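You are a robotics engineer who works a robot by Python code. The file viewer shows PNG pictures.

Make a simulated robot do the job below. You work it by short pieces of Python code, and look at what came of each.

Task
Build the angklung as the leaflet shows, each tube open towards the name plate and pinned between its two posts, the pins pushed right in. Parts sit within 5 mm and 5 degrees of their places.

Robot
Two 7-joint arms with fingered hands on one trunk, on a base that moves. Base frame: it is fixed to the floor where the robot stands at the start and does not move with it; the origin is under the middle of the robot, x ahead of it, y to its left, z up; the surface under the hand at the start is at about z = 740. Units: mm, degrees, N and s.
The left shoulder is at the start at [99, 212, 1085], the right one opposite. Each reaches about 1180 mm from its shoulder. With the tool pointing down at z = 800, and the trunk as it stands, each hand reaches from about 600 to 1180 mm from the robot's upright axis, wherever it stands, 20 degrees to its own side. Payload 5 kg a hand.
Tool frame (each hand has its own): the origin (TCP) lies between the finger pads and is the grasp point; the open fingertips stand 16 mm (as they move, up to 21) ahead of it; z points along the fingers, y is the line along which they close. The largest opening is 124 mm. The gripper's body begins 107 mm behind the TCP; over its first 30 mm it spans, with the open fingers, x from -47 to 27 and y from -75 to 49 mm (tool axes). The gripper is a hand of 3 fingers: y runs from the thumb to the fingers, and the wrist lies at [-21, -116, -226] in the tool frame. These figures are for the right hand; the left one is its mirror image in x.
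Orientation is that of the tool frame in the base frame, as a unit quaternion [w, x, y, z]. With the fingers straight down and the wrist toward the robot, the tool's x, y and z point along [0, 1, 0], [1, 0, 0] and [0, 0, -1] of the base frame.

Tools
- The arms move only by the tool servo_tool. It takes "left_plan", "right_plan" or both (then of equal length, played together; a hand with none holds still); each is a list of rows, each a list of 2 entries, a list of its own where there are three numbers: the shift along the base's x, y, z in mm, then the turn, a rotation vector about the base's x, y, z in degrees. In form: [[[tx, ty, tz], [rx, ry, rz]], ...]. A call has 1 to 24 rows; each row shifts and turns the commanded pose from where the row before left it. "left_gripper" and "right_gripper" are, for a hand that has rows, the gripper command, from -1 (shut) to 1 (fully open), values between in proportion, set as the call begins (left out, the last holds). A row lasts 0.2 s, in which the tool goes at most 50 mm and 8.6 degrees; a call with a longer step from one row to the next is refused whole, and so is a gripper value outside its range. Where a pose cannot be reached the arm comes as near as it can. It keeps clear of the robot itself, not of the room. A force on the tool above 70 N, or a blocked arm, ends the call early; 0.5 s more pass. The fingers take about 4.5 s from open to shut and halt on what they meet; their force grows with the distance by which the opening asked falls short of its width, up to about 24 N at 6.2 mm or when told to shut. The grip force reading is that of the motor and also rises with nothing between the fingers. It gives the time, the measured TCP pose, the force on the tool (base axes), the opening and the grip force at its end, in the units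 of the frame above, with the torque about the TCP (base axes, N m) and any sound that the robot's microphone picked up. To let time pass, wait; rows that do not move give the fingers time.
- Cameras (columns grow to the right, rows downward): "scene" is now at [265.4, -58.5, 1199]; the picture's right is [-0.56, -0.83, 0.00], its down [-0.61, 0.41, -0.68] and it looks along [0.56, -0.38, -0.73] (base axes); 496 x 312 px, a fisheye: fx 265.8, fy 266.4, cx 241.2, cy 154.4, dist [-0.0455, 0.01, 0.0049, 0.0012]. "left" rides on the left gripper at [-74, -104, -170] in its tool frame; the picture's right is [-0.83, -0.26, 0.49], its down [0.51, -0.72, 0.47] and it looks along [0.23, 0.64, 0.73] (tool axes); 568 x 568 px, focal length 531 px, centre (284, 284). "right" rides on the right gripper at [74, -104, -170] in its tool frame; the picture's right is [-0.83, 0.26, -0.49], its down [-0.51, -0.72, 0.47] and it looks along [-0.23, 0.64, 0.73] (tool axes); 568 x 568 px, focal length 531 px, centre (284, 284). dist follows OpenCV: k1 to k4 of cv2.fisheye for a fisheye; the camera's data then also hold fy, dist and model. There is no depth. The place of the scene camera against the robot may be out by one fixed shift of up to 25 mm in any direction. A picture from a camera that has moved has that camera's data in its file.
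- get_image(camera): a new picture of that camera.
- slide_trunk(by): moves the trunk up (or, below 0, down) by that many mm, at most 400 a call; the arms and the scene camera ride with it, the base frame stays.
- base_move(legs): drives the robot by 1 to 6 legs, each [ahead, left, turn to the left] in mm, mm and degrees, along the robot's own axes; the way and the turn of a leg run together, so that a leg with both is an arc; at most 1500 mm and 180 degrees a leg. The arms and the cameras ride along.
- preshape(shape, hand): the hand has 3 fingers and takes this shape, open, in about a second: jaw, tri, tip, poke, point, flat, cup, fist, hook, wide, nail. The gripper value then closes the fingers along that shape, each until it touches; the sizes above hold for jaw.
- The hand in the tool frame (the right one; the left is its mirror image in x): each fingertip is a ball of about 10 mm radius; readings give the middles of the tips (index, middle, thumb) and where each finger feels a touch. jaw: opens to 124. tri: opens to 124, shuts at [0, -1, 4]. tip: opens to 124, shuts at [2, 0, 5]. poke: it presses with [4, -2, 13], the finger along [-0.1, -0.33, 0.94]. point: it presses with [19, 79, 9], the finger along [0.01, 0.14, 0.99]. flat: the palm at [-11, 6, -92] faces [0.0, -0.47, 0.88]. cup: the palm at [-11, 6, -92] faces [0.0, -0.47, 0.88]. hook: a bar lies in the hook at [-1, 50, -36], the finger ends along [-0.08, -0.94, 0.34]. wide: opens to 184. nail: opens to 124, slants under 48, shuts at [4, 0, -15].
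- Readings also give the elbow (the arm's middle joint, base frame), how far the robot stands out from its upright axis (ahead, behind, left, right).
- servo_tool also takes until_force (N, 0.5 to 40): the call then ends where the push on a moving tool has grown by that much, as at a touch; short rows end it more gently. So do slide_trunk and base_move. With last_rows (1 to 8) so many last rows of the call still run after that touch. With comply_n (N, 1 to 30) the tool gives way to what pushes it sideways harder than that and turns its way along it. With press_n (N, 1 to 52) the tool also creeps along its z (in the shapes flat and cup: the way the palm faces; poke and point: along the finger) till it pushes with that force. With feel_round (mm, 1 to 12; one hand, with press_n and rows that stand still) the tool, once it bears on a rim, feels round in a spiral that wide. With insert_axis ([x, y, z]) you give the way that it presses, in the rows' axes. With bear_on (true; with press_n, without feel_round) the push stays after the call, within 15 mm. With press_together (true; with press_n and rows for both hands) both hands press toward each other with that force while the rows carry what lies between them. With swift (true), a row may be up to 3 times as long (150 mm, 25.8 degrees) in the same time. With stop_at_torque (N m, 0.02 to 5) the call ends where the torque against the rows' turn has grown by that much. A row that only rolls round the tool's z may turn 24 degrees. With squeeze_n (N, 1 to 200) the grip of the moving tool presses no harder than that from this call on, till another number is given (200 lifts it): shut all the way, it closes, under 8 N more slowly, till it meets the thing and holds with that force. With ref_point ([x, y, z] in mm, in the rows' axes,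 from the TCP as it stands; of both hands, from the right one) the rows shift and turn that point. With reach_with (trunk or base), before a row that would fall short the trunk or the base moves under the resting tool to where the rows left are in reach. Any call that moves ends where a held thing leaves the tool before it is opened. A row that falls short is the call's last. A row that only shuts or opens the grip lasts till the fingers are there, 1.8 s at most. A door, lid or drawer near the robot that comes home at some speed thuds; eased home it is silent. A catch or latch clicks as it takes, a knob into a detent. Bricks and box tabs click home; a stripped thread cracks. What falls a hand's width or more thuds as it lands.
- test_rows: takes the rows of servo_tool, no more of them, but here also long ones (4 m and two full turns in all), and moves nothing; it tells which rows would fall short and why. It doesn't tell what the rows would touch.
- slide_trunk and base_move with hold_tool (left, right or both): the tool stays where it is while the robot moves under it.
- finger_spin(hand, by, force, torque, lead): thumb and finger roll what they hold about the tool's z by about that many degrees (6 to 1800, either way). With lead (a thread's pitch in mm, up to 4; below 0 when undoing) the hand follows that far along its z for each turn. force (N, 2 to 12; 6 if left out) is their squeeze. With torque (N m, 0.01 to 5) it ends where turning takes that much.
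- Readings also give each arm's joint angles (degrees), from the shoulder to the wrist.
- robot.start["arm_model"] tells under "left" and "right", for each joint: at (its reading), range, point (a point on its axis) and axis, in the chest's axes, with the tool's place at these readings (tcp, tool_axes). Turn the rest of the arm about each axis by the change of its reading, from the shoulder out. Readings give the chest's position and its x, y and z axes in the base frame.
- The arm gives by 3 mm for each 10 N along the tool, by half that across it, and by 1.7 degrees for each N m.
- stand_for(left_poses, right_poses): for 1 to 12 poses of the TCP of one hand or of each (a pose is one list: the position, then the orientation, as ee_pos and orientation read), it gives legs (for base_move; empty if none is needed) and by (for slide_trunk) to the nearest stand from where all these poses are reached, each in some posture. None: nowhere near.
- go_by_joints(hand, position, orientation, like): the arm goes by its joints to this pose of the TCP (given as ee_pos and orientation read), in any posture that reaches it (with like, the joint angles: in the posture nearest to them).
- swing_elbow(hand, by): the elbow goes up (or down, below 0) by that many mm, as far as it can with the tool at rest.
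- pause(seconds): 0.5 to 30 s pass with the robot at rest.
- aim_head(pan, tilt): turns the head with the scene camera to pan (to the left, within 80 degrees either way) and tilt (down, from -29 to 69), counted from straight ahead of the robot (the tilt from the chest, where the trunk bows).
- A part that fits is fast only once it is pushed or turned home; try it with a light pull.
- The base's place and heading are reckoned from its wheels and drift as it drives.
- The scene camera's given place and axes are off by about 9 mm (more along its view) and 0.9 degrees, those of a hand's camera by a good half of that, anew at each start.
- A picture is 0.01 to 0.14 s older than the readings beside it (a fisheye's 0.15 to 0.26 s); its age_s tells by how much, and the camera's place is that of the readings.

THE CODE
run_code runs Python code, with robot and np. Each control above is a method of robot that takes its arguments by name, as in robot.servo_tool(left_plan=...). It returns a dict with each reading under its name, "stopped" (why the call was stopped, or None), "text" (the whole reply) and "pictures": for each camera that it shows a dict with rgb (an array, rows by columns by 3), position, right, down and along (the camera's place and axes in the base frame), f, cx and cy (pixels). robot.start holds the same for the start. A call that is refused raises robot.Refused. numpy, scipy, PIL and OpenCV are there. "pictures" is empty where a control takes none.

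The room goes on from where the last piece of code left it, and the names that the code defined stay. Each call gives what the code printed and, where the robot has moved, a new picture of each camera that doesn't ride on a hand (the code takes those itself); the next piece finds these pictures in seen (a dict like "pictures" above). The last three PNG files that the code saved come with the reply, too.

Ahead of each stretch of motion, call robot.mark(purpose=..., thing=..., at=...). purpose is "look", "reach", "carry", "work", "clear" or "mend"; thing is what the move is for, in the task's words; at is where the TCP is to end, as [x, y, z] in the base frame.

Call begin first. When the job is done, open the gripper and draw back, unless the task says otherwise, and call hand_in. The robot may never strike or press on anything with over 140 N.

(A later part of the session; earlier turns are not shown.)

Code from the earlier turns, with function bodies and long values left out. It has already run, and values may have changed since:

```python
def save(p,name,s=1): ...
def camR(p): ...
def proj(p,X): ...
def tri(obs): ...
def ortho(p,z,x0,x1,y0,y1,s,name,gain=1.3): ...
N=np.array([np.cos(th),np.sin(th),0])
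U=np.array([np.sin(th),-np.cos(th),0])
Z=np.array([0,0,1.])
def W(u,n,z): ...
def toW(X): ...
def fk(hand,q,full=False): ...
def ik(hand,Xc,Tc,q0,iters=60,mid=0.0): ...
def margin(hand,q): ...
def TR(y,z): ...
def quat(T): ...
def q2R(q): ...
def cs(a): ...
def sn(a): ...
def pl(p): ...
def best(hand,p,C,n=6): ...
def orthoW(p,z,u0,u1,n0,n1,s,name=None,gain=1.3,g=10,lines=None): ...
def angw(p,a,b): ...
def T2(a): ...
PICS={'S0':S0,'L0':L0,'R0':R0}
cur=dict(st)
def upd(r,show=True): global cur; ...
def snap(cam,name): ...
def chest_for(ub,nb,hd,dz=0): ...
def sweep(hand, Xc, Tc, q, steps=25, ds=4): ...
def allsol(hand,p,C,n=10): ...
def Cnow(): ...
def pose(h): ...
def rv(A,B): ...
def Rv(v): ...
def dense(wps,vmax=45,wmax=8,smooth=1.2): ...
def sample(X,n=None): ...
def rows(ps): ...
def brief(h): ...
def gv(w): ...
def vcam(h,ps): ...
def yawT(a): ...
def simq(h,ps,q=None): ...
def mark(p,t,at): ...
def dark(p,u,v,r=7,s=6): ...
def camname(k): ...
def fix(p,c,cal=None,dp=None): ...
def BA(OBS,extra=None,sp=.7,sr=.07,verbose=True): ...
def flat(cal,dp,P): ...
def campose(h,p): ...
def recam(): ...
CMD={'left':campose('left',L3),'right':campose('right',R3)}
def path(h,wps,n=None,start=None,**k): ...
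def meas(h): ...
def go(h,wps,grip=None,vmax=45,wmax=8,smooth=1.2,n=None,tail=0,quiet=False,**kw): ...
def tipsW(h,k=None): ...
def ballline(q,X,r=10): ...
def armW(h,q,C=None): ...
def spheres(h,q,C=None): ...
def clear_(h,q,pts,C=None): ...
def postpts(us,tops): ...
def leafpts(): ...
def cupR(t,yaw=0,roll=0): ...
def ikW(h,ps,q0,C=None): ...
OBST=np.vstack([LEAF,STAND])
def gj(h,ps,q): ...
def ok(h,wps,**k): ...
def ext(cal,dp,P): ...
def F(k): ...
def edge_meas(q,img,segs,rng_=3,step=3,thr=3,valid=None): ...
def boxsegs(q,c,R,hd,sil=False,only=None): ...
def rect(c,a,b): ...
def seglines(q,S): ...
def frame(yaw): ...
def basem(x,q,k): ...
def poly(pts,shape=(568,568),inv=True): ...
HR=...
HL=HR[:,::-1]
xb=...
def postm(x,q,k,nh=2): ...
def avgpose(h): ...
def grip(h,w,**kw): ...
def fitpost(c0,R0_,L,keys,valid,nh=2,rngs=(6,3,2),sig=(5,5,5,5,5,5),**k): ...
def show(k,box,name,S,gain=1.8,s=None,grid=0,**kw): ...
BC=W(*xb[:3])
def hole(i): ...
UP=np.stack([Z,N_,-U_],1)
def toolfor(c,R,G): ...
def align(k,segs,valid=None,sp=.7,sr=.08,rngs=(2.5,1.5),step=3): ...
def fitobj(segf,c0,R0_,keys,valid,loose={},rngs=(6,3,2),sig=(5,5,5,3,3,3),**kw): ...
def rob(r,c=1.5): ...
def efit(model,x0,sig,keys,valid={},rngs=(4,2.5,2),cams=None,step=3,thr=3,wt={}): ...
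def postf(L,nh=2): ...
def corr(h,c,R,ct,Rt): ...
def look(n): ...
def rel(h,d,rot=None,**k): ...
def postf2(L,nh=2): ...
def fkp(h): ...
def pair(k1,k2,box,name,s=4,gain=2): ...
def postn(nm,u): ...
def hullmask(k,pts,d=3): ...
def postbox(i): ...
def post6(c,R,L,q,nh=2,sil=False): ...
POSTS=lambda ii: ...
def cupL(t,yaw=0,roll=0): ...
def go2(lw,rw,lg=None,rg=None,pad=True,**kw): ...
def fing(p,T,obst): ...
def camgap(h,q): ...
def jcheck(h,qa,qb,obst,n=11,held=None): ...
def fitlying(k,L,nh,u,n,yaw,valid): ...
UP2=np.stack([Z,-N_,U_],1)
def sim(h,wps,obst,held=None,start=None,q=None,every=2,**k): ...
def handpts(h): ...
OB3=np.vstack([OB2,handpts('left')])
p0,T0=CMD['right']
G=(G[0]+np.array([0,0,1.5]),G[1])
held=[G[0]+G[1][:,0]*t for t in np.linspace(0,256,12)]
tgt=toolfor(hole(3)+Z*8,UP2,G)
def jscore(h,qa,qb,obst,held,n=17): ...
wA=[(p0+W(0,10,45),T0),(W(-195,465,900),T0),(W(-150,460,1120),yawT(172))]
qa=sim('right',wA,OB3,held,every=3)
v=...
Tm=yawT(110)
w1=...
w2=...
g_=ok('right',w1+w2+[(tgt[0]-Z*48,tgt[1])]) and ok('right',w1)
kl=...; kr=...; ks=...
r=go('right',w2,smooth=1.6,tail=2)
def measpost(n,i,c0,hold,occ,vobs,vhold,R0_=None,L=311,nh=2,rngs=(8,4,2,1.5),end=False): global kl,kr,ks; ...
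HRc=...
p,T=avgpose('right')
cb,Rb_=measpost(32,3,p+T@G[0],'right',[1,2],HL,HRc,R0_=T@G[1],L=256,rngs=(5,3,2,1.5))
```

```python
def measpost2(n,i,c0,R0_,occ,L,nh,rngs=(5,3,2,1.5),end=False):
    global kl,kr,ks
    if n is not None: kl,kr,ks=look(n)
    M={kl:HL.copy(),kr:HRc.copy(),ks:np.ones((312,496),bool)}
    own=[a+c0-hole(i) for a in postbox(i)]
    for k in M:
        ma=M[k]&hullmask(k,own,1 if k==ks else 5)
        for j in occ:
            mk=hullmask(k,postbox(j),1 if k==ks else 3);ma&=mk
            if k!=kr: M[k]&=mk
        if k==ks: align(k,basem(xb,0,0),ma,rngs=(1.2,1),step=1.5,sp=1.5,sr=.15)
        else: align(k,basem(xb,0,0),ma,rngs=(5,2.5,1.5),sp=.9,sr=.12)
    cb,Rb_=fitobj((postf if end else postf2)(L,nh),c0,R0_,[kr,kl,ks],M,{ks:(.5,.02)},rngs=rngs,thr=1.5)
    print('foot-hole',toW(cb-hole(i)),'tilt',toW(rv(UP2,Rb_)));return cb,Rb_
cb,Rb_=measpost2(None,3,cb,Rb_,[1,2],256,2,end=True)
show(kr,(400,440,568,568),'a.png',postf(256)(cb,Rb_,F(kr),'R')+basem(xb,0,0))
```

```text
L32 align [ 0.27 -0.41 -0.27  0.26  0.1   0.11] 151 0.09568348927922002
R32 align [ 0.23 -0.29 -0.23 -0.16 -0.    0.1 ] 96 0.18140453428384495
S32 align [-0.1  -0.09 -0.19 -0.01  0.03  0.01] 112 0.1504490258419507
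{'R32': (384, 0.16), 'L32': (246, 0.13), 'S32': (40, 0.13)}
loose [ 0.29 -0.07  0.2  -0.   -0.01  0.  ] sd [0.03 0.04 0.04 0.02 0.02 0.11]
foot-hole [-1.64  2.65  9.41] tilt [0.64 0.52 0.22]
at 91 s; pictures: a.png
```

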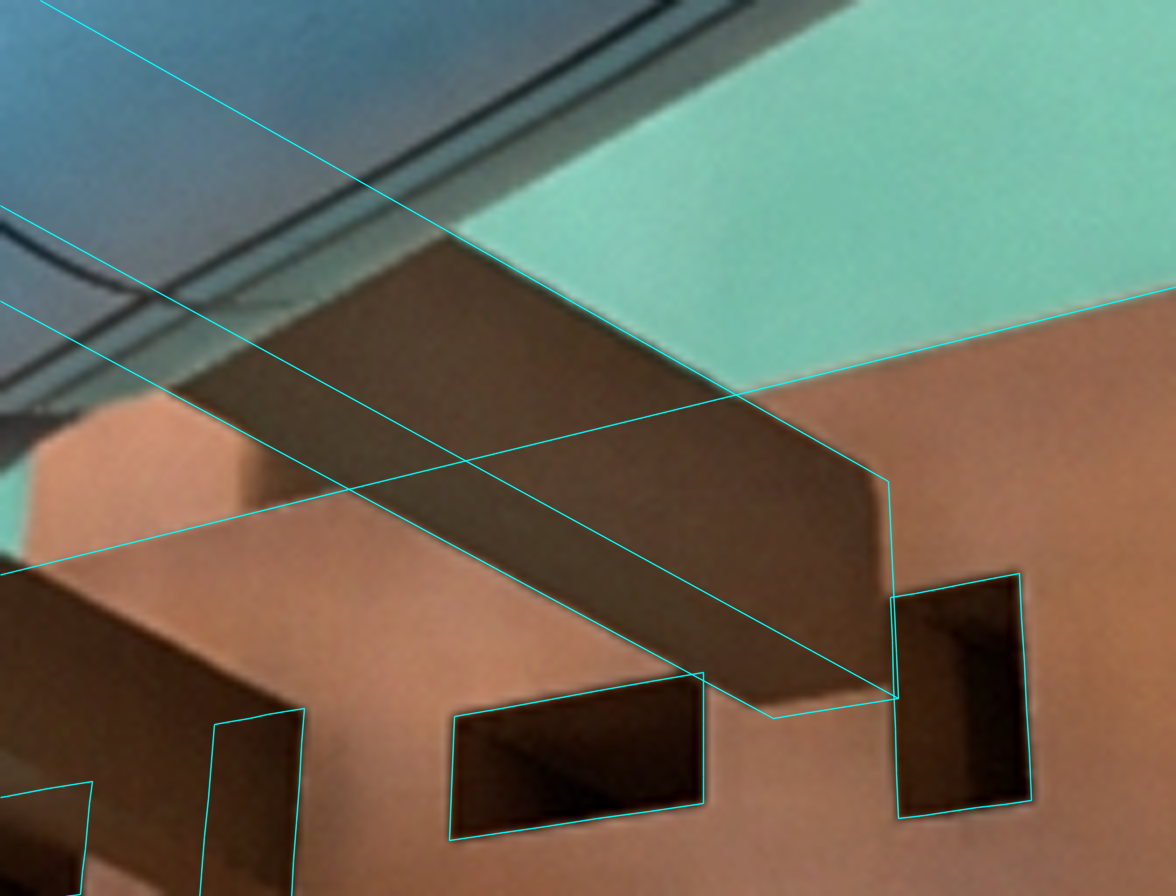

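```python
def postin(i,n,cb,Rb_,occ,L,nh):
    global r
    e=cb-hole(i)
    r=go('right',[corr('right',cb,Rb_,hole(i)+Z*3.5+np.r_[e[:2],0]*.08,UP2)],vmax=4,smooth=.5,tail=2)
    cb,Rb_=measpost2(n,i,hole(i)+Z*3.5,UP2,occ,L,nh);e=cb-hole(i)
    show(kr,(400,420,568,568),'a.png',postf(L,nh)(cb,Rb_,F(kr),'R')+basem(xb,0,0),s=5)
    if np.abs(toW(e)[:2]).max()<1.0:
        r=rel('right',-Z*15-np.r_[e[:2],0]*.6,vmax=2,smooth=0,until_force=4)
        if not r['stopped']:
            mark('work','post',CMD['right'][0]-Z*26)
            r=rel('right',-Z*34,vmax=3,smooth=0,until_force=10)
            look(n+1);save(PICS[kr],'b.png',1.5)
    return cb,Rb_
cb,Rb_=postin(3,33,cb,Rb_,[1,2],256,2)
```

```text
right W [201.04 487.4  922.1 ] F [-0.1 -0.2  0.6] M [ 0.03 -0.02 -0.03] w 8.9 gf 24.2 stop None
   q [68.0, 82.5, -122.8, 111.5, 67.9, 58.9, 75.8] elbow [ 629.  274. 1284.] tips [[8.9, 13.8, 4.7], [-15.4, 13.7, 5.0], [0.2, -15.1, 3.7]] chest [8.3, 0.7, 1357.6]
   > left_mean force: [-0.03, -0.09, -0.04]
   > right_mean force: [-0.16, -0.03, -0.32]
   > right_touch: [[9.0, 7.5, 3.2], [-15.3, 6.0, 4.9], [1.4, -7.2, 4.4]]
   > right joints allow a turn about the tool's z of: [50.0, -280.0]
   by cam [202.15 486.31 923.35] err [0.68 0.32 0.51] [-0.25 -0.07  0.24]
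L33 align [ 0.39 -0.13 -0.26  0.24  0.11  0.09] 143 0.09175806815942669
R33 align [ 0.43 -0.04  0.25 -0.11 -0.04  0.06] 75 0.11827834344645761
S33 align [-0.07 -0.35 -0.58 -0.01  0.04  0.  ] 105 0.12121788671335575
{'R33': (232, 0.52), 'L33': (257, 0.11), 'S33': (39, 0.18)}
loose [-0.03 -0.71  0.44 -0.01 -0.   -0.01] sd [0.03 0.04 0.06 0.02 0.02 0.18]
foot-hole [ 1.83 -2.02  3.34] tilt [-1.06 -1.13  0.57]
at 92 s; pictures: scene, a.png
```

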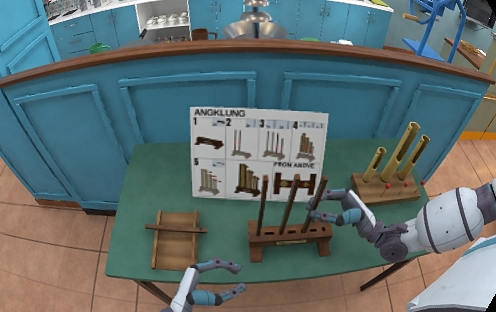

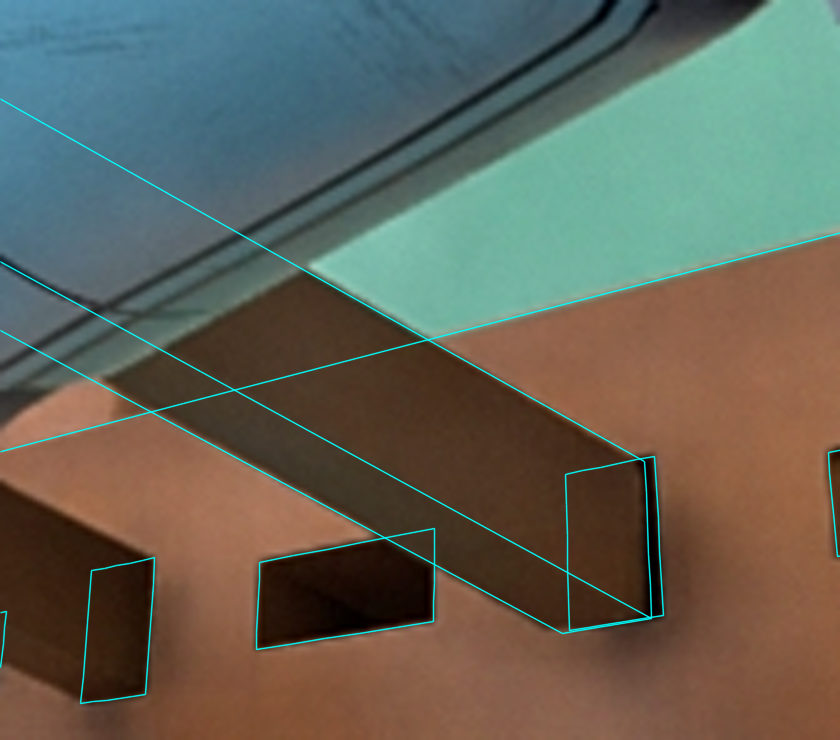

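```python
show(kl,(300,230,568,440),'a.png',postf(256)(cb,Rb_,F(kl),'L')+basem(xb,0,0),gain=2.2,s=4)
show(kr,(0,0,568,568),'b.png',postf(256)(cb,Rb_,F(kr),'R'))
c2,R2_=measpost2(None,3,cb,Rb_,[1,2],256,2,rngs=(8,5,3,2,1.5))
for k in('R32','R33'):
    c3,R3_=fitobj(postf2(256),c2 if k=='R33' else hole(3)+W(-1.6,2.6,9.4),R2_,[k],{k:HRc},{},rngs=(10,5,3,2,1.5),thr=1.5);q=F(k);print(camR(q).T@(c3-q['position']),toW(c3-hole(3)),toW(rv(UP2,R3_)))
```

```text
L33 align [ 0.34 -0.09 -0.29  0.24  0.09  0.09] 141 0.08657075641871062
R33 align [ 0.19 -0.38  0.39 -0.08 -0.04  0.06] 65 0.11782765512244621
S33 align [-0.07 -0.35 -0.59 -0.01  0.04  0.  ] 104 0.12808834586417572
{'R33': (385, 0.16), 'L33': (253, 0.11), 'S33': (41, 0.09)}
loose [ 0.02 -0.13  0.1  -0.    0.   -0.  ] sd [0.03 0.04 0.04 0.02 0.02 0.11]
foot-hole [ 1.61 -2.17  3.26] tilt [-1.56 -0.52  0.51]
{'R32': (221, 0.62)}
loose [] sd [0.63 0.55 0.05 0.15 0.17 0.26]
[107.87 110.93 240.68] [0.46 0.61 9.43] [-1.4   0.21 -0.25]
{'R33': (388, 0.08)}
loose [] sd [0.41 0.37 0.04 0.11 0.12 0.12]
[107.79 111.5  239.45] [ 3.44 -3.31  3.22] [-1.71 -0.76  0.6 ]
at 92 s; pictures: a.png, b.png
```

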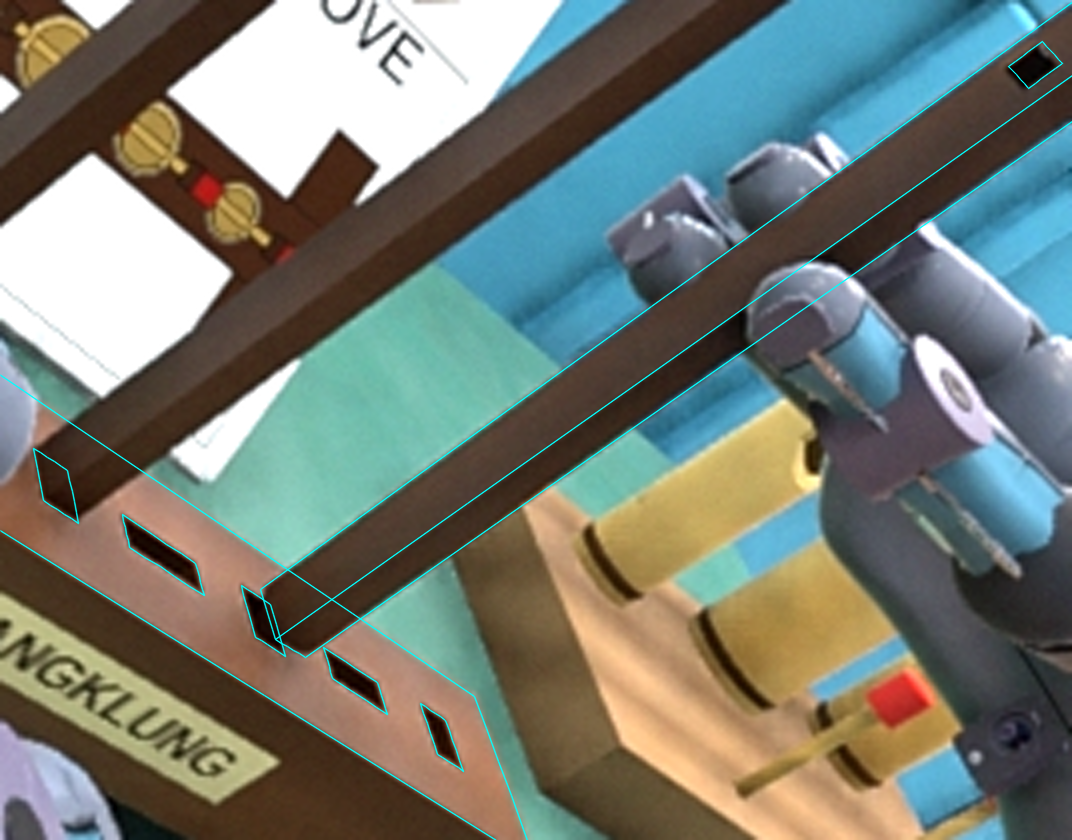

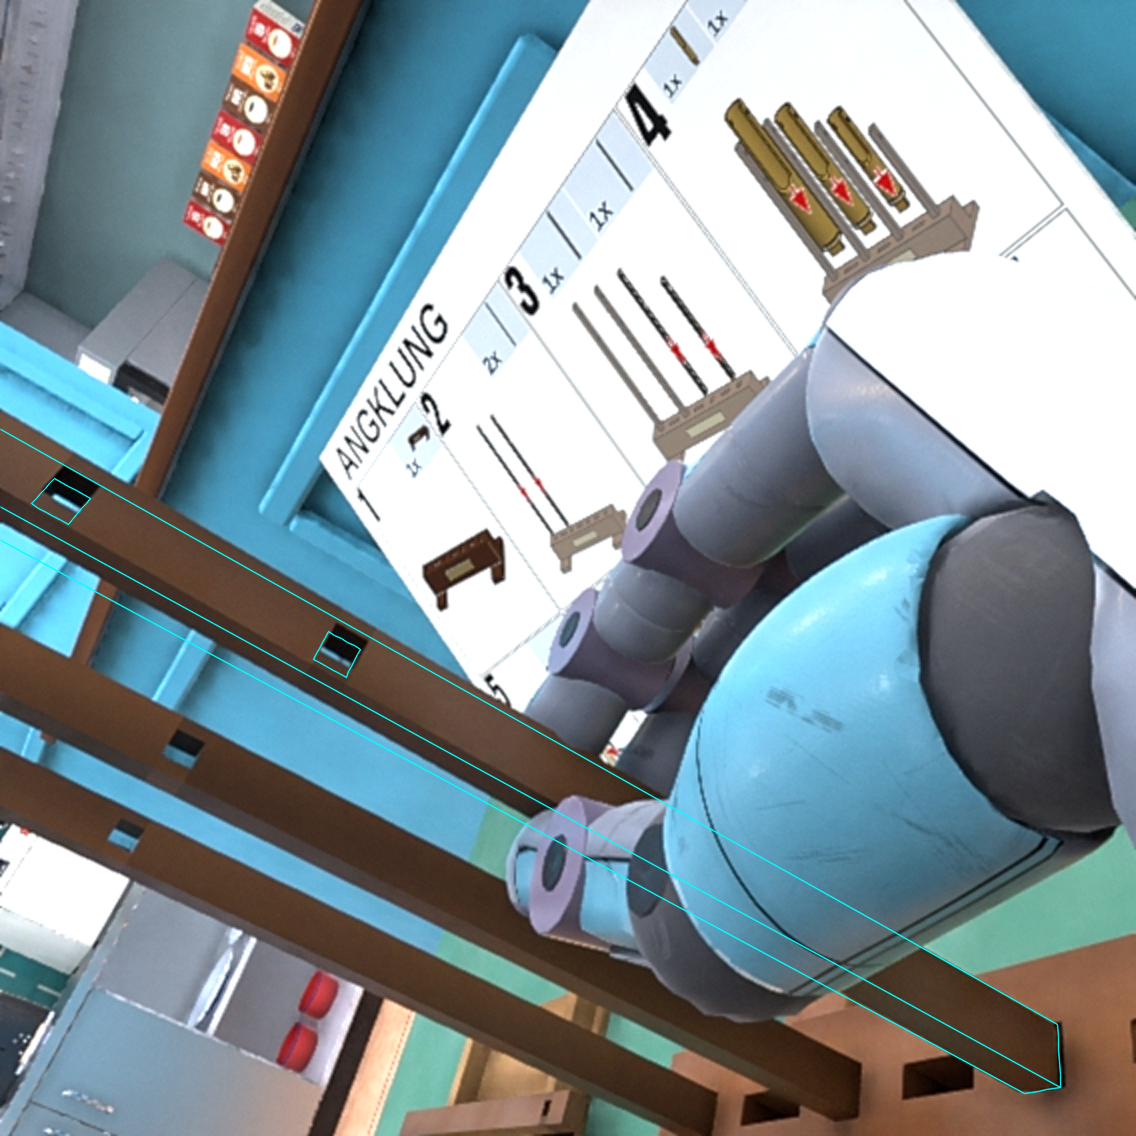

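```python
def trim(h,e,lever,gain=.9,dz=0):
    e=toW(e);rot=np.degrees(U*(-e[1]/lever)+N*(e[0]/lever))*gain
    return rel(h,Z*dz,rot=rot,vmax=4,smooth=0,tail=1),rot
def sink(n,thing):
    global r
    r=rel('right',-Z*15,vmax=2,smooth=0,until_force=4)
    if not r['stopped']:
        mark('work',thing,CMD['right'][0]-Z*26)
        r=rel('right',-Z*34,vmax=3,smooth=0,until_force=10)
    global kl,kr,ks
    kl,kr,ks=look(n);save(PICS[kr],'b.png',1.5)
r,rot=trim('right',c2-hole(3),126)
cb,Rb_=measpost2(34,3,hole(3)+Z*3.3,Rv(rot)@R2_,[1,2],256,2,rngs=(8,5,3,2,1.5));e=cb-hole(3)
show(kr,(400,420,568,568),'a.png',postf(256)(cb,Rb_,F(kr),'R')+basem(xb,0,0),s=5)
if np.abs(toW(e)[:2]).max()<1.0: sink(35,'middle-length post')
```

```text
right W [201.46 485.23 923.8 ] F [ 0.9 -0.  -0.9] M [0.01 0.03 0.02] w 8.9 gf 24.6 stop None
   q [67.6, 82.0, -122.8, 111.1, 67.8, 60.3, 75.2] elbow [ 631.  276. 1282.] tips [[8.9, 13.8, 4.7], [-15.4, 13.7, 5.0], [0.2, -15.1, 3.7]] chest [7.3, 0.3, 1357.1]
   > right_touch: [[8.5, 7.0, 3.6], [-15.3, 5.5, 4.5], [0.8, -6.5, 4.0]]
   > right joints allow a turn about the tool's z of: [50.0, -280.0]
   by cam [200.54 486.28 924.8 ] err [-0.94  0.29  1.96] [ 0.03 -0.16  0.19]
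L34 align [ 0.33 -0.21 -0.26  0.24  0.13  0.1 ] 143 0.08696059264253357
R34 align [-1.21 -1.24 -0.24 -0.25  0.03  0.08] 71 0.0950627742437608
S34 align [-0.24 -0.16 -0.21 -0.01  0.04  0.01] 107 0.14177750116491036
{'R34': (381, 0.18), 'L34': (252, 0.11), 'S34': (39, 0.2)}
loose [ 0.46 -0.07  0.31 -0.01 -0.    0.  ] sd [0.03 0.04 0.04 0.02 0.02 0.12]
foot-hole [ 0.59 -0.95  3.51] tilt [-0.49 -0.22  0.56]
right W [200.13 485.16 906.7 ] F [ 0.2  0.7 -0.4] M [ 0.01 -0.01  0.  ] w 8.8 gf 23.7 stop None
   q [66.3, 80.2, -122.8, 109.1, 68.1, 61.9, 75.0] elbow [ 624.  290. 1271.] tips [[8.9, 13.8, 4.7], [-15.4, 13.7, 5.0], [0.2, -15.1, 3.7]] chest [7.1, 0.3, 1357.1]
   > right_touch: [[9.0, 7.5, 4.1], [-14.8, 7.3, 4.6], [0.4, -7.0, 4.1]]
   > right joints allow a turn about the tool's z of: [50.0, -280.0]
   by cam [202.01 485.86 908.92] err [ 0.54 -0.13  1.07] [-0.06 -0.12  0.24]
right W [200.28 484.99 880.8 ] F [ 0.6 -0.2  0.5] M [ 0.03 -0.    0.01] w 9.9 gf 23.4 stop stopped in row 12 (right hand): the force on the tool changed by as much as was asked; the commanded pose now lies on the row's line, as far along as the tool got
   q [62.3, 77.5, -120.4, 105.9, 68.5, 64.1, 74.6] elbow [ 611.  299. 1250.] tips [[8.2, 14.4, 3.6], [-15.4, 13.7, 5.0], [2.4, -14.6, 2.9]] chest [9.4, -0.8, 1354.8]
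   > right_touch: [[7.7, 7.3, 3.8], [-15.0, 7.1, 4.4], [1.4, -6.8, 3.0]]
   > right joints allow a turn about the tool's z of: [50.0, -280.0]
   > stopped in row 12 (right hand): the force on the tool changed by as much as was asked; the commanded pose now lies on the row's line, as far along as the tool got
   by cam [201.86 484.98 882.02] err [ 0.39 -1.01  8.18] [ 0.27 -0.03  0.16]
at 97 s; pictures: scene, a.png, b.png
```

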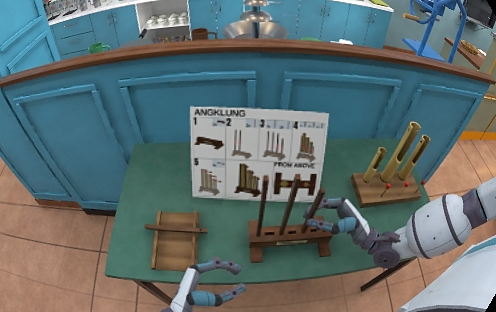

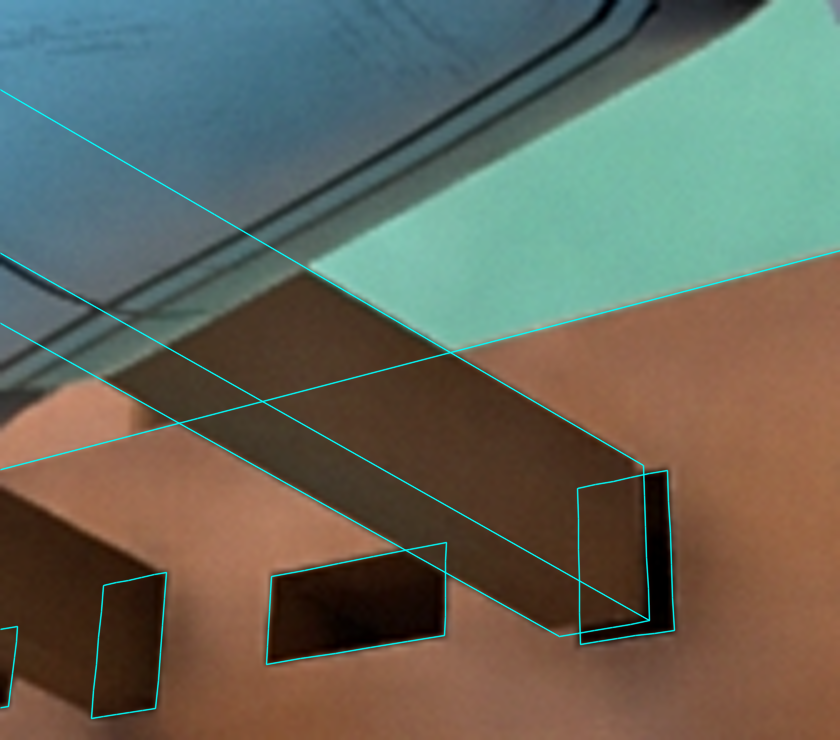

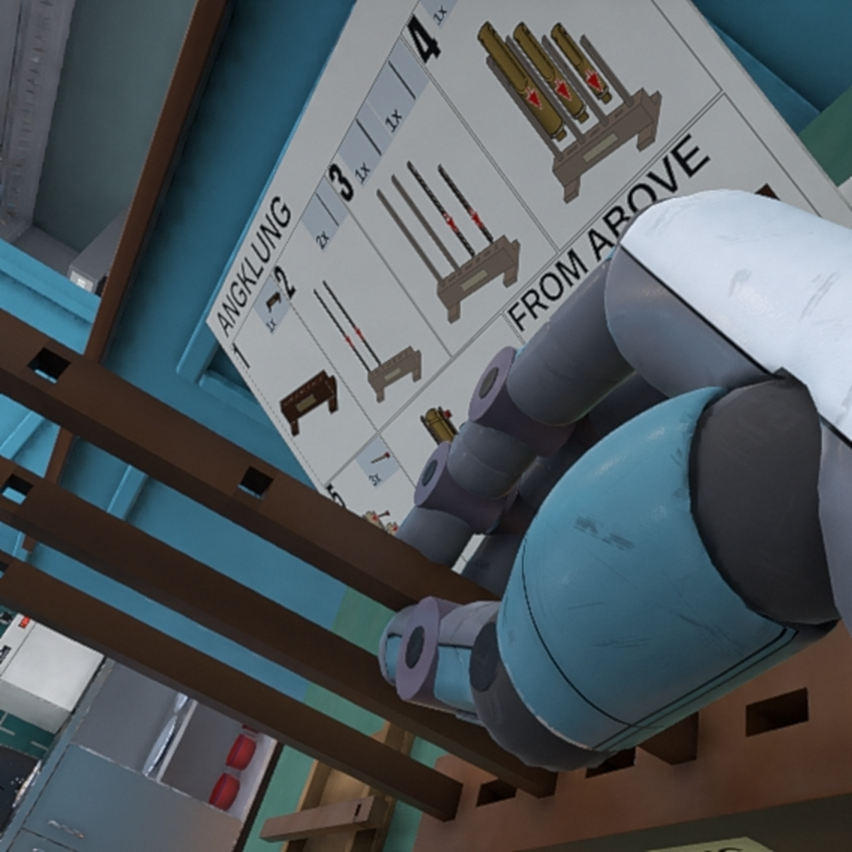

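```python
OB3=np.vstack([OBST,POSTS([1,2,3]),handpts('left')])
p,T=CMD['right'];Tm=yawT(110)
wB=[(p+W(55,0,8),T),(W(300,470,1000),Rv(rv(T,Tm)*.45)@T),(W(265,440,1110),Rv(rv(T,Tm)*.85)@T),(W(190,425,1145),yawT(120))]
qa=sim('right',wB,OB3,every=3);print(ok('right',wB))
hov=(W(-180,524,890),yawT(176))
s=[q for q in allsol('right',hov,Cnow(),30) if q[5]>0 and q[1]<90 and q[0]>60];qh=min(s,key=lambda q:abs(q[2]+132));print(qh.round())
jcheck('right',qa,qh,OB3)
sim('right',[(W(-180,524,767),yawT(176))],OB3,start=hov,q=qh,every=2)
```

```text
0 [202. 485. 882.] [  62.   78. -120.  106.   68.   64.   75.] e 0 el [ 615.  298. 1249.] arm 68 fing -26 cam 41
3 [264. 483. 907.] [  66.   85. -121.  103.   55.   64.   82.] e 0 el [ 638.  264. 1289.] arm 127 fing 34 cam 36
6 [281. 477. 951.] [  73.   92. -116.  103.   29.   60.   87.] e 0 el [ 654.  227. 1327.] arm 126 fing 52 cam 40
9 [298. 471. 996.] [  78.   97. -107.  106.    4.   59.   95.] e 0 el [ 664.  192. 1351.] arm 120 fing 69 cam 37
12 [ 286.  458. 1045.] [ 82. 101. -96. 113. -19.  60. 102.] e 0 el [ 669.  169. 1366.] arm 129 fing 66 cam 36
15 [ 270.  444. 1094.] [ 85. 102. -85. 123. -37.  64. 109.] e 0 el [ 670.  161. 1373.] arm 150 fing 85 cam 31
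18 [ 221.  431. 1131.] [ 88.  96. -77. 131. -50.  70. 114.] e 0 el [ 660.  210. 1361.] arm 148 fing 91 cam 23
20 [ 190.  425. 1145.] [ 90.  90. -74. 134. -55.  74. 116.] e 0 el [ 646.  253. 1352.] arm 155 fing 83 cam 18
True
[ 112.   13. -133.   87.  -34.   61.   61.]
[ 190.  425. 1145.] [ 0. -0. -1.] [ 646.  253. 1352.] arm 155 fing 83 cam 18
[ 146.  445. 1125.] [-0.07 -0.05 -1.  ] [ 620.  311. 1338.] arm 128 fing 41 cam 19
[ 100.  460. 1104.] [-0.12 -0.1  -0.99] [ 586.  366. 1328.] arm 106 fing 23 cam 21
[  54.  470. 1080.] [-0.14 -0.14 -0.98] [ 545.  415. 1323.] arm 80 fing -8 cam 23
[   9.  477. 1054.] [-0.15 -0.17 -0.97] [ 497.  459. 1324.] arm 71 fing 19 cam 27
[ -32.  481. 1026.] [-0.14 -0.19 -0.97] [ 444.  496. 1328.] arm 78 fing 56 cam 31
[-70. 483. 997.] [-0.12 -0.19 -0.97] [ 388.  526. 1336.] arm 86 fing 91 cam 36
[-104.  487.  967.] [-0.09 -0.17 -0.98] [ 328.  548. 1348.] arm 93 fing 91 cam 41
[-132.  494.  938.] [-0.06 -0.14 -0.99] [ 267.  561. 1362.] arm 117 fing 91 cam 47
[-157.  506.  912.] [-0.03 -0.08 -1.  ] [ 204.  565. 1377.] arm 133 fing 100 cam 53
[-180.  524.  890.] [ 0.  0. -1.] [ 143.  561. 1393.] arm 140 fing 122 cam 59
0 [-180.  524.  890.] [ 112.   13. -133.   87.  -34.   61.   61.] e 0 el [ 143.  561. 1393.] arm 140 fing 122 cam 59
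2 [-180.  524.  828.] [ 106.   11. -134.   82.  -35.   59.   59.] e 0 el [ 128.  561. 1348.] arm 125 fing 120 cam 62
4 [-180.  524.  767.] [ 101.    9. -135.   77.  -36.   58.   56.] e 0 el [ 114.  556. 1300.] arm 96 fing 95 cam 66
at 97 s; pictures: scene
```

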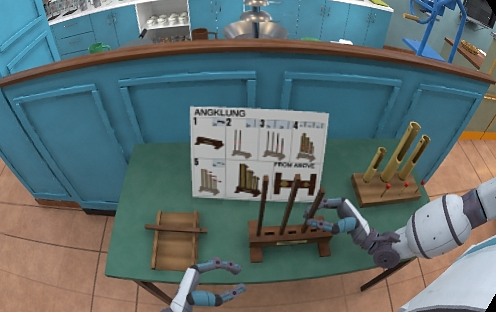

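```python
wB=[(p+W(55,0,8),T),(W(300,470,1000),Rv(rv(T,Tm)*.45)@T),(W(265,445,1110),Rv(rv(T,Tm)*.8)@T),(W(170,435,1140),yawT(112)),(W(20,450,1140),yawT(125)),(W(-50,465,1110),yawT(135))]
qa=sim('right',wB,OB3,every=2);g_=ok('right',wB);print(g_)
jcheck('right',qa,qh,OB3,n=7)
if g_:
    mark('clear','middle-length post',wB[0][0]);grip('right',28)
    mark('reach','short post',W(-180,524,767))
    r=go('right',wB,smooth=1.4)
    jcheck('right',np.array(cur['right_joint angles']),qh,OB3,n=7)
```

```text
0 [202. 485. 882.] [  62.   78. -120.  106.   68.   64.   75.] e 0 el [ 615.  298. 1249.] arm 68 fing -26 cam 41
2 [254. 485. 893.] [  63.   82. -121.  103.   62.   66.   81.] e 0 el [ 630.  276. 1273.] arm 119 fing 24 cam 35
4 [269. 481. 920.] [  68.   87. -120.  103.   47.   62.   83.] e 0 el [ 643.  254. 1302.] arm 130 fing 39 cam 38
6 [280. 477. 949.] [  73.   91. -116.  103.   31.   60.   87.] e 0 el [ 654.  229. 1325.] arm 126 fing 51 cam 40
8 [291. 473. 978.] [  77.   95. -111.  104.   14.   59.   92.] e 0 el [ 661.  205. 1343.] arm 131 fing 62 cam 39
10 [ 297.  468. 1008.] [  79.   98. -105.  107.   -2.   59.   97.] e 0 el [ 666.  185. 1356.] arm 117 fing 69 cam 37
12 [ 286.  460. 1045.] [ 82. 101. -97. 113. -17.  60. 102.] e 0 el [ 669.  169. 1366.] arm 131 fing 65 cam 36
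14 [ 274.  451. 1082.] [ 84. 102. -89. 119. -30.  62. 108.] e 0 el [ 670.  161. 1372.] arm 148 fing 77 cam 33
16 [ 253.  444. 1114.] [ 86. 101. -82. 125. -41.  65. 113.] e 0 el [ 668.  170. 1371.] arm 150 fing 91 cam 30
18 [ 200.  438. 1130.] [ 88.  94. -76. 132. -52.  66. 120.] e 0 el [ 657.  221. 1358.] arm 138 fing 73 cam 30
20 [ 133.  439. 1140.] [ 90.  83. -74. 135. -61.  69. 128.] e 0 el [ 623.  306. 1338.] arm 144 fing 55 cam 31
22 [  46.  447. 1140.] [ 92.  68. -74. 131. -64.  70. 132.] e 0 el [ 554.  404. 1316.] arm 146 fing 53 cam 32
24 [ -33.  461. 1117.] [ 91.  55. -76. 124. -66.  72. 129.] e 0 el [ 470.  476. 1293.] arm 158 fing 82 cam 27
25 [ -50.  465. 1110.] [ 91.  52. -77. 122. -66.  73. 127.] e 0 el [ 451.  488. 1288.] arm 163 fing 93 cam 26
True
[ -50.  465. 1110.] [ 0. -0. -1.] [ 451.  488. 1288.] arm 163 fing 93 cam 26
[ -91.  457. 1075.] [-0.02 -0.06 -1.  ] [ 402.  516. 1295.] arm 149 fing 116 cam 23
[-124.  452. 1037.] [-0.02 -0.11 -0.99] [ 350.  539. 1307.] arm 127 fing 117 cam 25
[-150.  452.  997.] [-0.02 -0.13 -0.99] [ 298.  555. 1324.] arm 122 fing 97 cam 30
[-168.  462.  957.] [-0.01 -0.12 -0.99] [ 245.  564. 1345.] arm 134 fing 93 cam 38
[-177.  485.  919.] [-0.   -0.08 -1.  ] [ 193.  566. 1368.] arm 134 fing 101 cam 48
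[-180.  524.  890.] [ 0.  0. -1.] [ 143.  561. 1393.] arm 140 fing 122 cam 59
right W [200.22 485.18 880.8 ] F [ 0.3 -0.4 -1.6] M [ 0.    0.   -0.01] w 26.6 gf 0.1 stop None
   q [62.3, 77.4, -120.5, 105.8, 68.5, 64.1, 74.7] elbow [ 614.  300. 1249.] tips [[8.8, 23.2, 4.7], [-14.9, 24.4, 4.3], [0.7, -25.6, 4.5]] chest [9.4, -0.9, 1354.9]
   > left_mean force: [-0.02, -0.04, -0.1]
   > right_mean force: [0.18, 0.03, 0.01]
   > right joints allow a turn about the tool's z of: [50.0, -280.0]
right W [ -51.9   466.15 1107.5 ] F [-0.2  0.3 -0.5] M [-0.02 -0.05  0.  ] w 26.5 gf 0.0 stop None
   q [90.8, 52.0, -77.5, 121.9, -66.2, 72.5, 127.0] elbow [ 452.  489. 1289.] tips [[8.8, 23.2, 4.7], [-14.9, 24.4, 4.3], [-0.1, -25.8, 4.2]] chest [8.7, -0.5, 1355.7]
   > right joints allow a turn about the tool's z of: [40.0, -220.0]
   by cam [ -50.3   465.81 1107.05] err [-0.3   0.81 -2.95] [-0.12  0.1  -0.1 ]
[ -51.  466. 1107.] [-0. -0. -1.] [ 451.  487. 1288.] arm 162 fing 93 cam 26
[ -91.  458. 1073.] [-0.02 -0.06 -1.  ] [ 401.  516. 1296.] arm 147 fing 116 cam 24
[-125.  452. 1036.] [-0.02 -0.11 -0.99] [ 350.  538. 1308.] arm 125 fing 116 cam 25
[-150.  452.  996.] [-0.02 -0.12 -0.99] [ 298.  554. 1326.] arm 122 fing 97 cam 30
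[-168.  462.  956.] [-0.01 -0.12 -0.99] [ 245.  563. 1346.] arm 133 fing 94 cam 38
[-177.  485.  920.] [-0.   -0.07 -1.  ] [ 193.  565. 1370.] arm 135 fing 101 cam 48
[-180.  524.  892.] [-0.  0. -1.] [ 143.  560. 1395.] arm 141 fing 122 cam 58
at 105 s; pictures: scene
```

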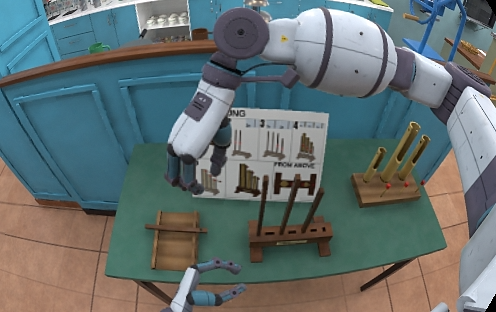

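```python
hov=(W(-170,523.5,820),yawT(176))
s=[q for q in allsol('right',hov,Cnow(),30) if q[5]>0 and q[1]<90 and q[0]>60];qh=min(s,key=lambda q:abs(q[2]+131));print(qh.round())
v=jscore('right',np.array(cur['right_joint angles']),qh,OB3,[np.zeros(3)]);print(v)
if min(v[:2])>60:
    r=gj('right',hov,qh)
    kl,kr,ks=look(36)
    cD,RD,xD=fitlying(kr,201,1,-84.5,517.3,-4,HR)
    show(kr,(0,250,400,568),'a.png',postf(201,1)(cD,RD,F(kr),'R'))
    print(toW(fkp('right')[0]))
```

```text
[ 103.   14. -130.   83.  -41.   61.   62.]
[100.  83.  24. 115. 820.  45.]
right W [-170.    523.21  818.9 ] F [0.4 0.2 0.8] M [-0.03 -0.01  0.02] w 26.5 gf 0.0 stop None
   q [102.0, 14.6, -128.4, 82.5, -42.6, 61.9, 62.4] elbow [ 155.  560. 1321.] tips [[8.8, 23.2, 4.7], [-14.9, 24.4, 4.3], [-0.1, -25.8, 4.2]] chest [8.6, -0.4, 1355.9]
   by cam [-169.54  522.04  818.43] err [ 0.46 -1.46 -1.57] [-0.21 -0.16 -0.05]
{'R36': (216, 0.16)}
[-85.01 519.18  -4.19]
[-170.05  523.27  819.11]
at 109 s; pictures: scene, a.png
```

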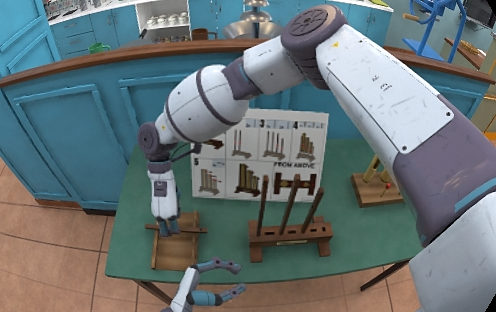

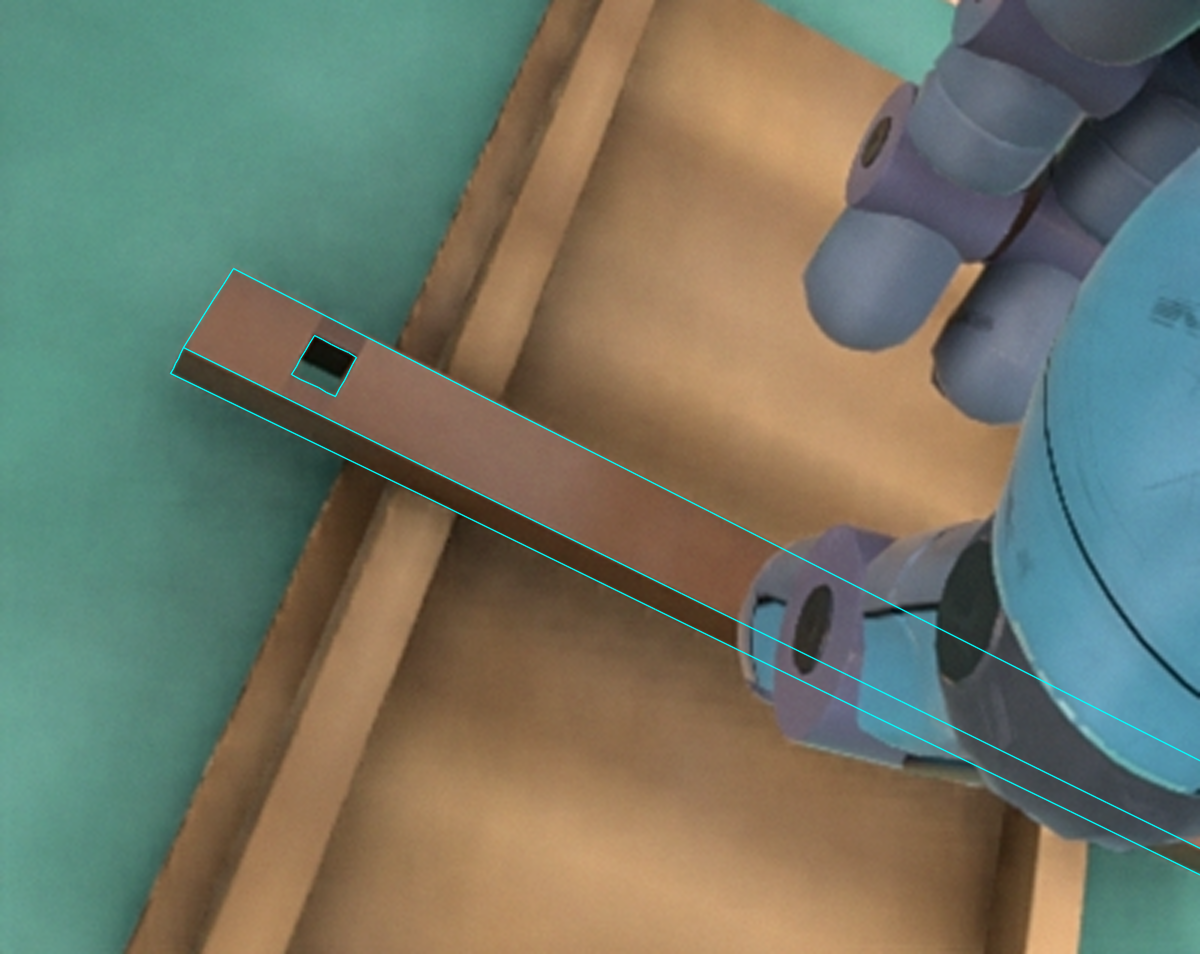

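```python
g=cD+RD[:,0]*120;Td=yawT(180+xD[2])
r=go('right',[(g+Z*20+N*.8,Td),(g+Z*4.3+N*.8,Td)],grip=gv(20),vmax=18,smooth=2,tail=1)
a=(avgpose('right')[0]*2+fkp('right')[0])/3;print(toW(a),toW(g))
if not r['stopped'] and abs(a[2]-767)<1.6:
    r=grip('right',0)
    kl,kr,ks=look(37)
    cb,Rb_=fitobj(postf2(201,1),cD,RD,[kr],{kr:HRc},{},rngs=(10,6,4,2,1.5),thr=1.5,sig=(3,3,.7,1,1,4));print(toW(cb),toW(rv(frame(0),Rb_)))
    p,T=campose('right',PICS[kr]);G=(T.T@(cb-p),T.T@Rb_);print(G)
    show(kr,(0,150,568,568),'a.png',postf(201,1)(cb,Rb_,F(kr),'R'))
```

```text
right W [-166.25  526.47  767.4 ] F [-0.6 -0.2 -0.2] M [-0.02 -0.02 -0.04] w 18.6 gf 0.1 stop None
   q [95.9, 14.4, -126.3, 77.5, -46.7, 62.6, 61.2] elbow [ 157.  557. 1271.] tips [[8.3, 20.0, 5.9], [-15.0, 20.3, 6.2], [0.3, -20.0, 4.1]] chest [8.8, -0.6, 1355.6]
   > right joints allow a turn about the tool's z of: [80.0, -220.0]
   by cam [-163.59  523.63  766.34] err [ 2.21 -2.26 -0.86] [-0.2  -0.21  0.13]
[-165.3   525.5   766.75] [-165.79  525.09  762.9 ]
right W [-166.45  526.41  767.6 ] F [ 1.3  0.4 -0.2] M [ 0.03 -0.    0.04] w 10.3 gf 24.3 stop None
   q [96.0, 14.5, -126.3, 77.6, -46.7, 62.6, 61.2] elbow [ 157.  557. 1271.] tips [[9.5, 14.1, 3.2], [-14.6, 14.8, 4.9], [-0.1, -14.2, 3.6]] chest [8.8, -0.4, 1355.6]
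   > left_mean force: [-0.18, -0.01, 0.12]
   > right_mean force: [-0.11, 0.27, 0.18]
   > right_touch: [[8.7, 7.6, 3.9], [-15.2, 7.4, 3.9], [-0.6, -6.1, 3.0]]
   > right joints allow a turn about the tool's z of: [80.0, -220.0]
{'R37': (248, 0.09)}
loose [] sd [0.25 0.08 0.44 0.17 0.16 0.1 ]
[-283.83  532.37  762.9 ] [ 1.12 -0.76 -3.96]
(array([-120.39,   -0.29,    3.24]), array([[ 1.  , -0.  , -0.01],
       [-0.  , -1.  ,  0.02],
       [-0.01, -0.02, -1.  ]]))
at 111 s; pictures: scene, a.png
```

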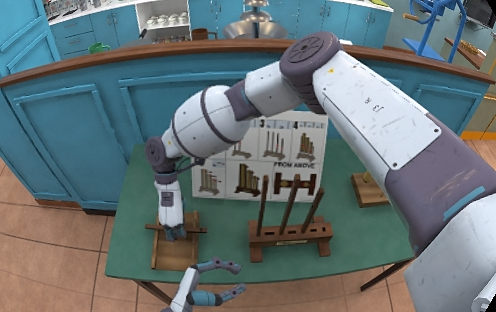

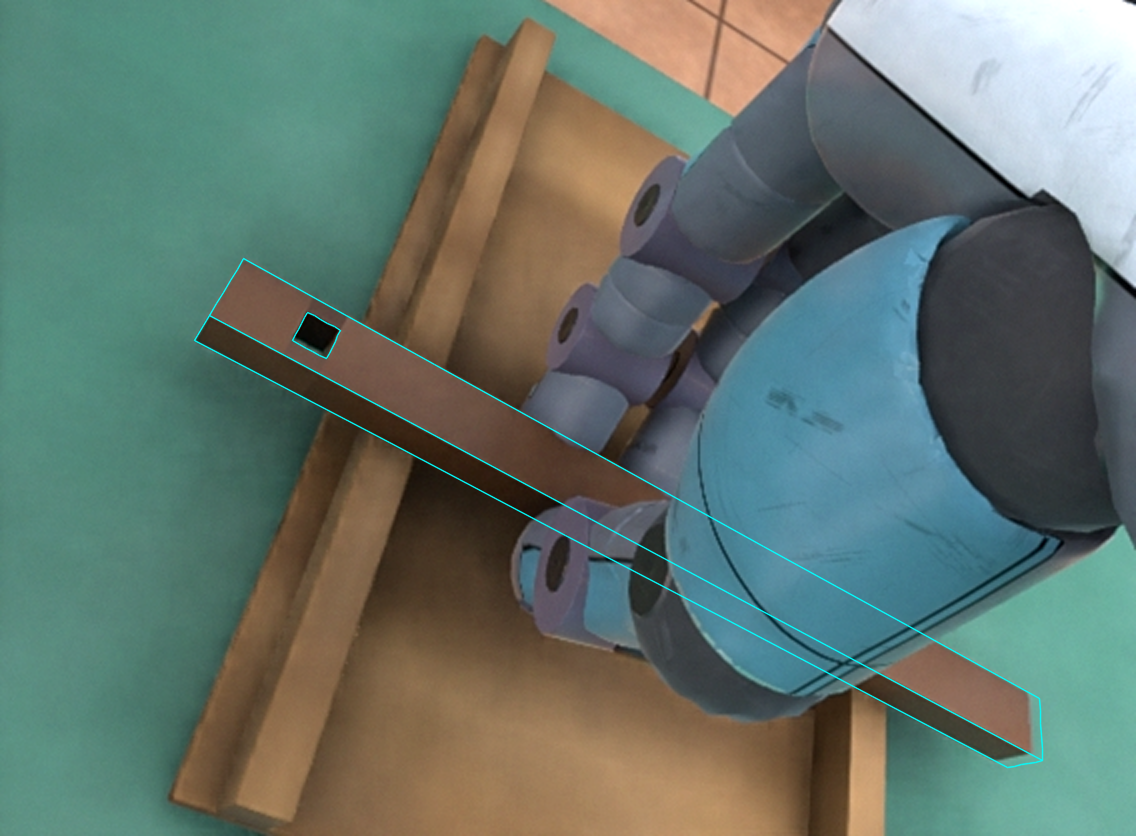

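```python
held=[G[0]+G[1][:,0]*t for t in np.linspace(0,201,12)]
tgt=toolfor(hole(4)+Z*6,UP2,G);p0,T0=CMD['right']
w1=[(p0+W(0,0,45),T0),(W(-185,505,900),T0),(W(-140,470,1120),yawT(168)),(W(60,450,1145),yawT(145)),(W(190,450,1145),yawT(122))]
w2=[(W(270,455,1120),Rv(rv(Tm,tgt[1])*.1)@Tm),(W(320,470,1055),Rv(rv(Tm,tgt[1])*.45)@Tm),(tgt[0]+W(35,-3,40),Rv(rv(Tm,tgt[1])*.93)@Tm),(tgt[0]+W(3,0,12),tgt[1]),tgt]
sim('right',w1+w2,OB3,held,every=3)
g_=ok('right',w1+w2+[(tgt[0]-Z*48,tgt[1])]) and ok('right',w1);print(g_)
if g_:
    mark('carry','short post',tgt[0]-Z*44)
    r=go('right',w1,smooth=1.6)
    if not r['stopped'] and ok('right',w2) and ok('right',w2+[(tgt[0]-Z*48,tgt[1])]):
        r=go('right',w2,smooth=1.6,tail=1)
        p,T=avgpose('right');print('by grasp',toW(p+T@G[0]-hole(4)))
        cb,Rb_=measpost2(38,4,p+T@G[0],T@G[1],[1,2,3],201,1,rngs=(8,5,3,2,1.5))
        show(kl,(330,270,568,470),'a.png',postf(201,1)(cb,Rb_,F(kl),'L')+basem(xb,0,0),gain=2.2,s=4)
        show(kr,(0,150,568,568),'b.png',postf(201,1)(cb,Rb_,F(kr),'R')+basem(xb,0,0))
```

```text
0 [-166.  526.  767.] [  96.   15. -126.   78.  -47.   62.   61.] e 0 el [ 157.  557. 1269.] arm 75 fing 89 cam 58 held 132 764
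3 [-178.  513.  868.] [ 105.   17. -124.   87.  -45.   64.   68.] e 0 el [ 172.  565. 1340.] arm 123 fing 110 cam 51 held 136 865
6 [-166.  490.  993.] [ 115.   22. -122.   99.  -41.   64.   76.] e 0 el [ 218.  559. 1425.] arm 170 fing 128 cam 43 held 128 990
9 [-135.  470. 1114.] [ 125.   29. -119.  108.  -36.   67.   84.] e 0 el [ 280.  535. 1498.] arm 223 fing 174 cam 34 held 134 1111
12 [ -12.  457. 1136.] [ 134.   47. -125.  121.  -38.   63.   92.] e 0 el [ 428.  475. 1508.] arm 161 fing 76 cam 36 held 91 1133
15 [ 117.  450. 1145.] [ 145.   70. -134.  129.  -46.   66.  102.] e 0 el [ 576.  359. 1457.] arm 149 fing 55 cam 29 held 76 1142
18 [ 226.  452. 1134.] [ 153.   95. -138.  128.  -54.   77.  116.] e 0 el [ 654.  226. 1320.] arm 148 fing 88 cam 14 held 96 1125
21 [ 281.  458. 1105.] [ 152.  108. -137.  121.  -52.   80.  123.] e 0 el [ 658.  153. 1242.] arm 163 fing 96 cam 12 held 114 1077
24 [ 306.  466. 1073.] [ 150.  114. -140.  113.  -44.   77.  127.] e 0 el [ 653.  115. 1207.] arm 163 fing 94 cam 18 held 119 1017
27 [ 317.  472. 1040.] [ 149.  120. -145.  107.  -36.   71.  132.] e 0 el [ 642.   77. 1174.] arm 125 fing 91 cam 29 held 122 956
30 [ 310.  476. 1005.] [ 153.  131. -147.  106.  -37.   66.  146.] e 19 el [ 600.   24. 1100.] arm 154 fing 81 cam 47 held 109 900
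33 [303. 481. 971.] [ 157.  147. -147.  106.  -46.   61.  164.] e 6 el [ 519.  -36. 1018.] arm 146 fing 74 cam 68 held 99 853
36 [266. 485. 921.] [ 154.  147. -147.  109.  -43.   47.  166.] e 96 el [ 524.  -52. 1028.] arm 122 fing 36 cam 81 held 66 800
True
right W [ 189.39  449.31 1145.4 ] F [-0.  -0.2 -0.4] M [ 0.01 -0.03  0.  ] w 9.8 gf 24.2 stop None
   q [135.9, 87.2, -120.5, 130.6, -53.6, 74.3, 112.4] elbow [ 639.  273. 1362.] tips [[8.8, 13.8, 5.1], [-14.6, 14.8, 4.9], [-0.1, -14.2, 3.6]] chest [9.9, 2.3, 1356.8]
   > right_touch: [[9.4, 6.7, 3.9], [-14.5, 8.2, 4.4], [0.2, -5.7, 2.8]]
   > right joints allow a turn about the tool's z of: [50.0, -150.0]
   by cam [ 188.97  448.59 1146.77] err [-1.03 -1.41  1.77] [-0.1   0.22 -0.01]
right W [266.91 484.44 918.7 ] F [-0.9  0.9  0.1] M [ 0.02 -0.    0.02] w 10.1 gf 24.1 stop None
   q [68.3, 86.4, -124.3, 107.3, 62.7, 62.0, 83.0] elbow [ 643.  254. 1301.] tips [[7.0, 14.4, 5.5], [-14.5, 15.2, 4.0], [-0.1, -14.2, 3.6]] chest [7.8, -0.4, 1356.7]
   > right_touch: [[7.2, 7.8, 2.9], [-14.9, 6.2, 3.8], [-0.4, -6.0, 2.9]]
   > right joints allow a turn about the tool's z of: [50.0, -300.0]
   by cam [267.06 484.66 920.64] err [ 1.   -0.36 -0.16] [ 0.06 -0.15 -0.06]
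by grasp [ 1.31 -0.43  4.87]
L38 align [ 0.45  0.09 -0.62  0.2   0.1   0.07] 121 0.07168934405192456
R38 align [ 0.53 -0.73 -0.32 -0.13 -0.01  0.03] 84 0.11849257700647926
S38 align [-0.21 -0.1  -0.18 -0.02  0.04  0.03] 102 0.14096341090490266
{'R38': (252, 0.1), 'L38': (175, 0.1), 'S38': (29, 0.1)}
loose [ 0.31  0.27 -0.03  0.   -0.    0.  ] sd [0.04 0.05 0.03 0.03 0.03 0.15]
foot-hole [ 2.72 -0.85  4.77] tilt [-1.02 -1.36  0.56]
at 120 s; pictures: scene, a.png, b.png
```

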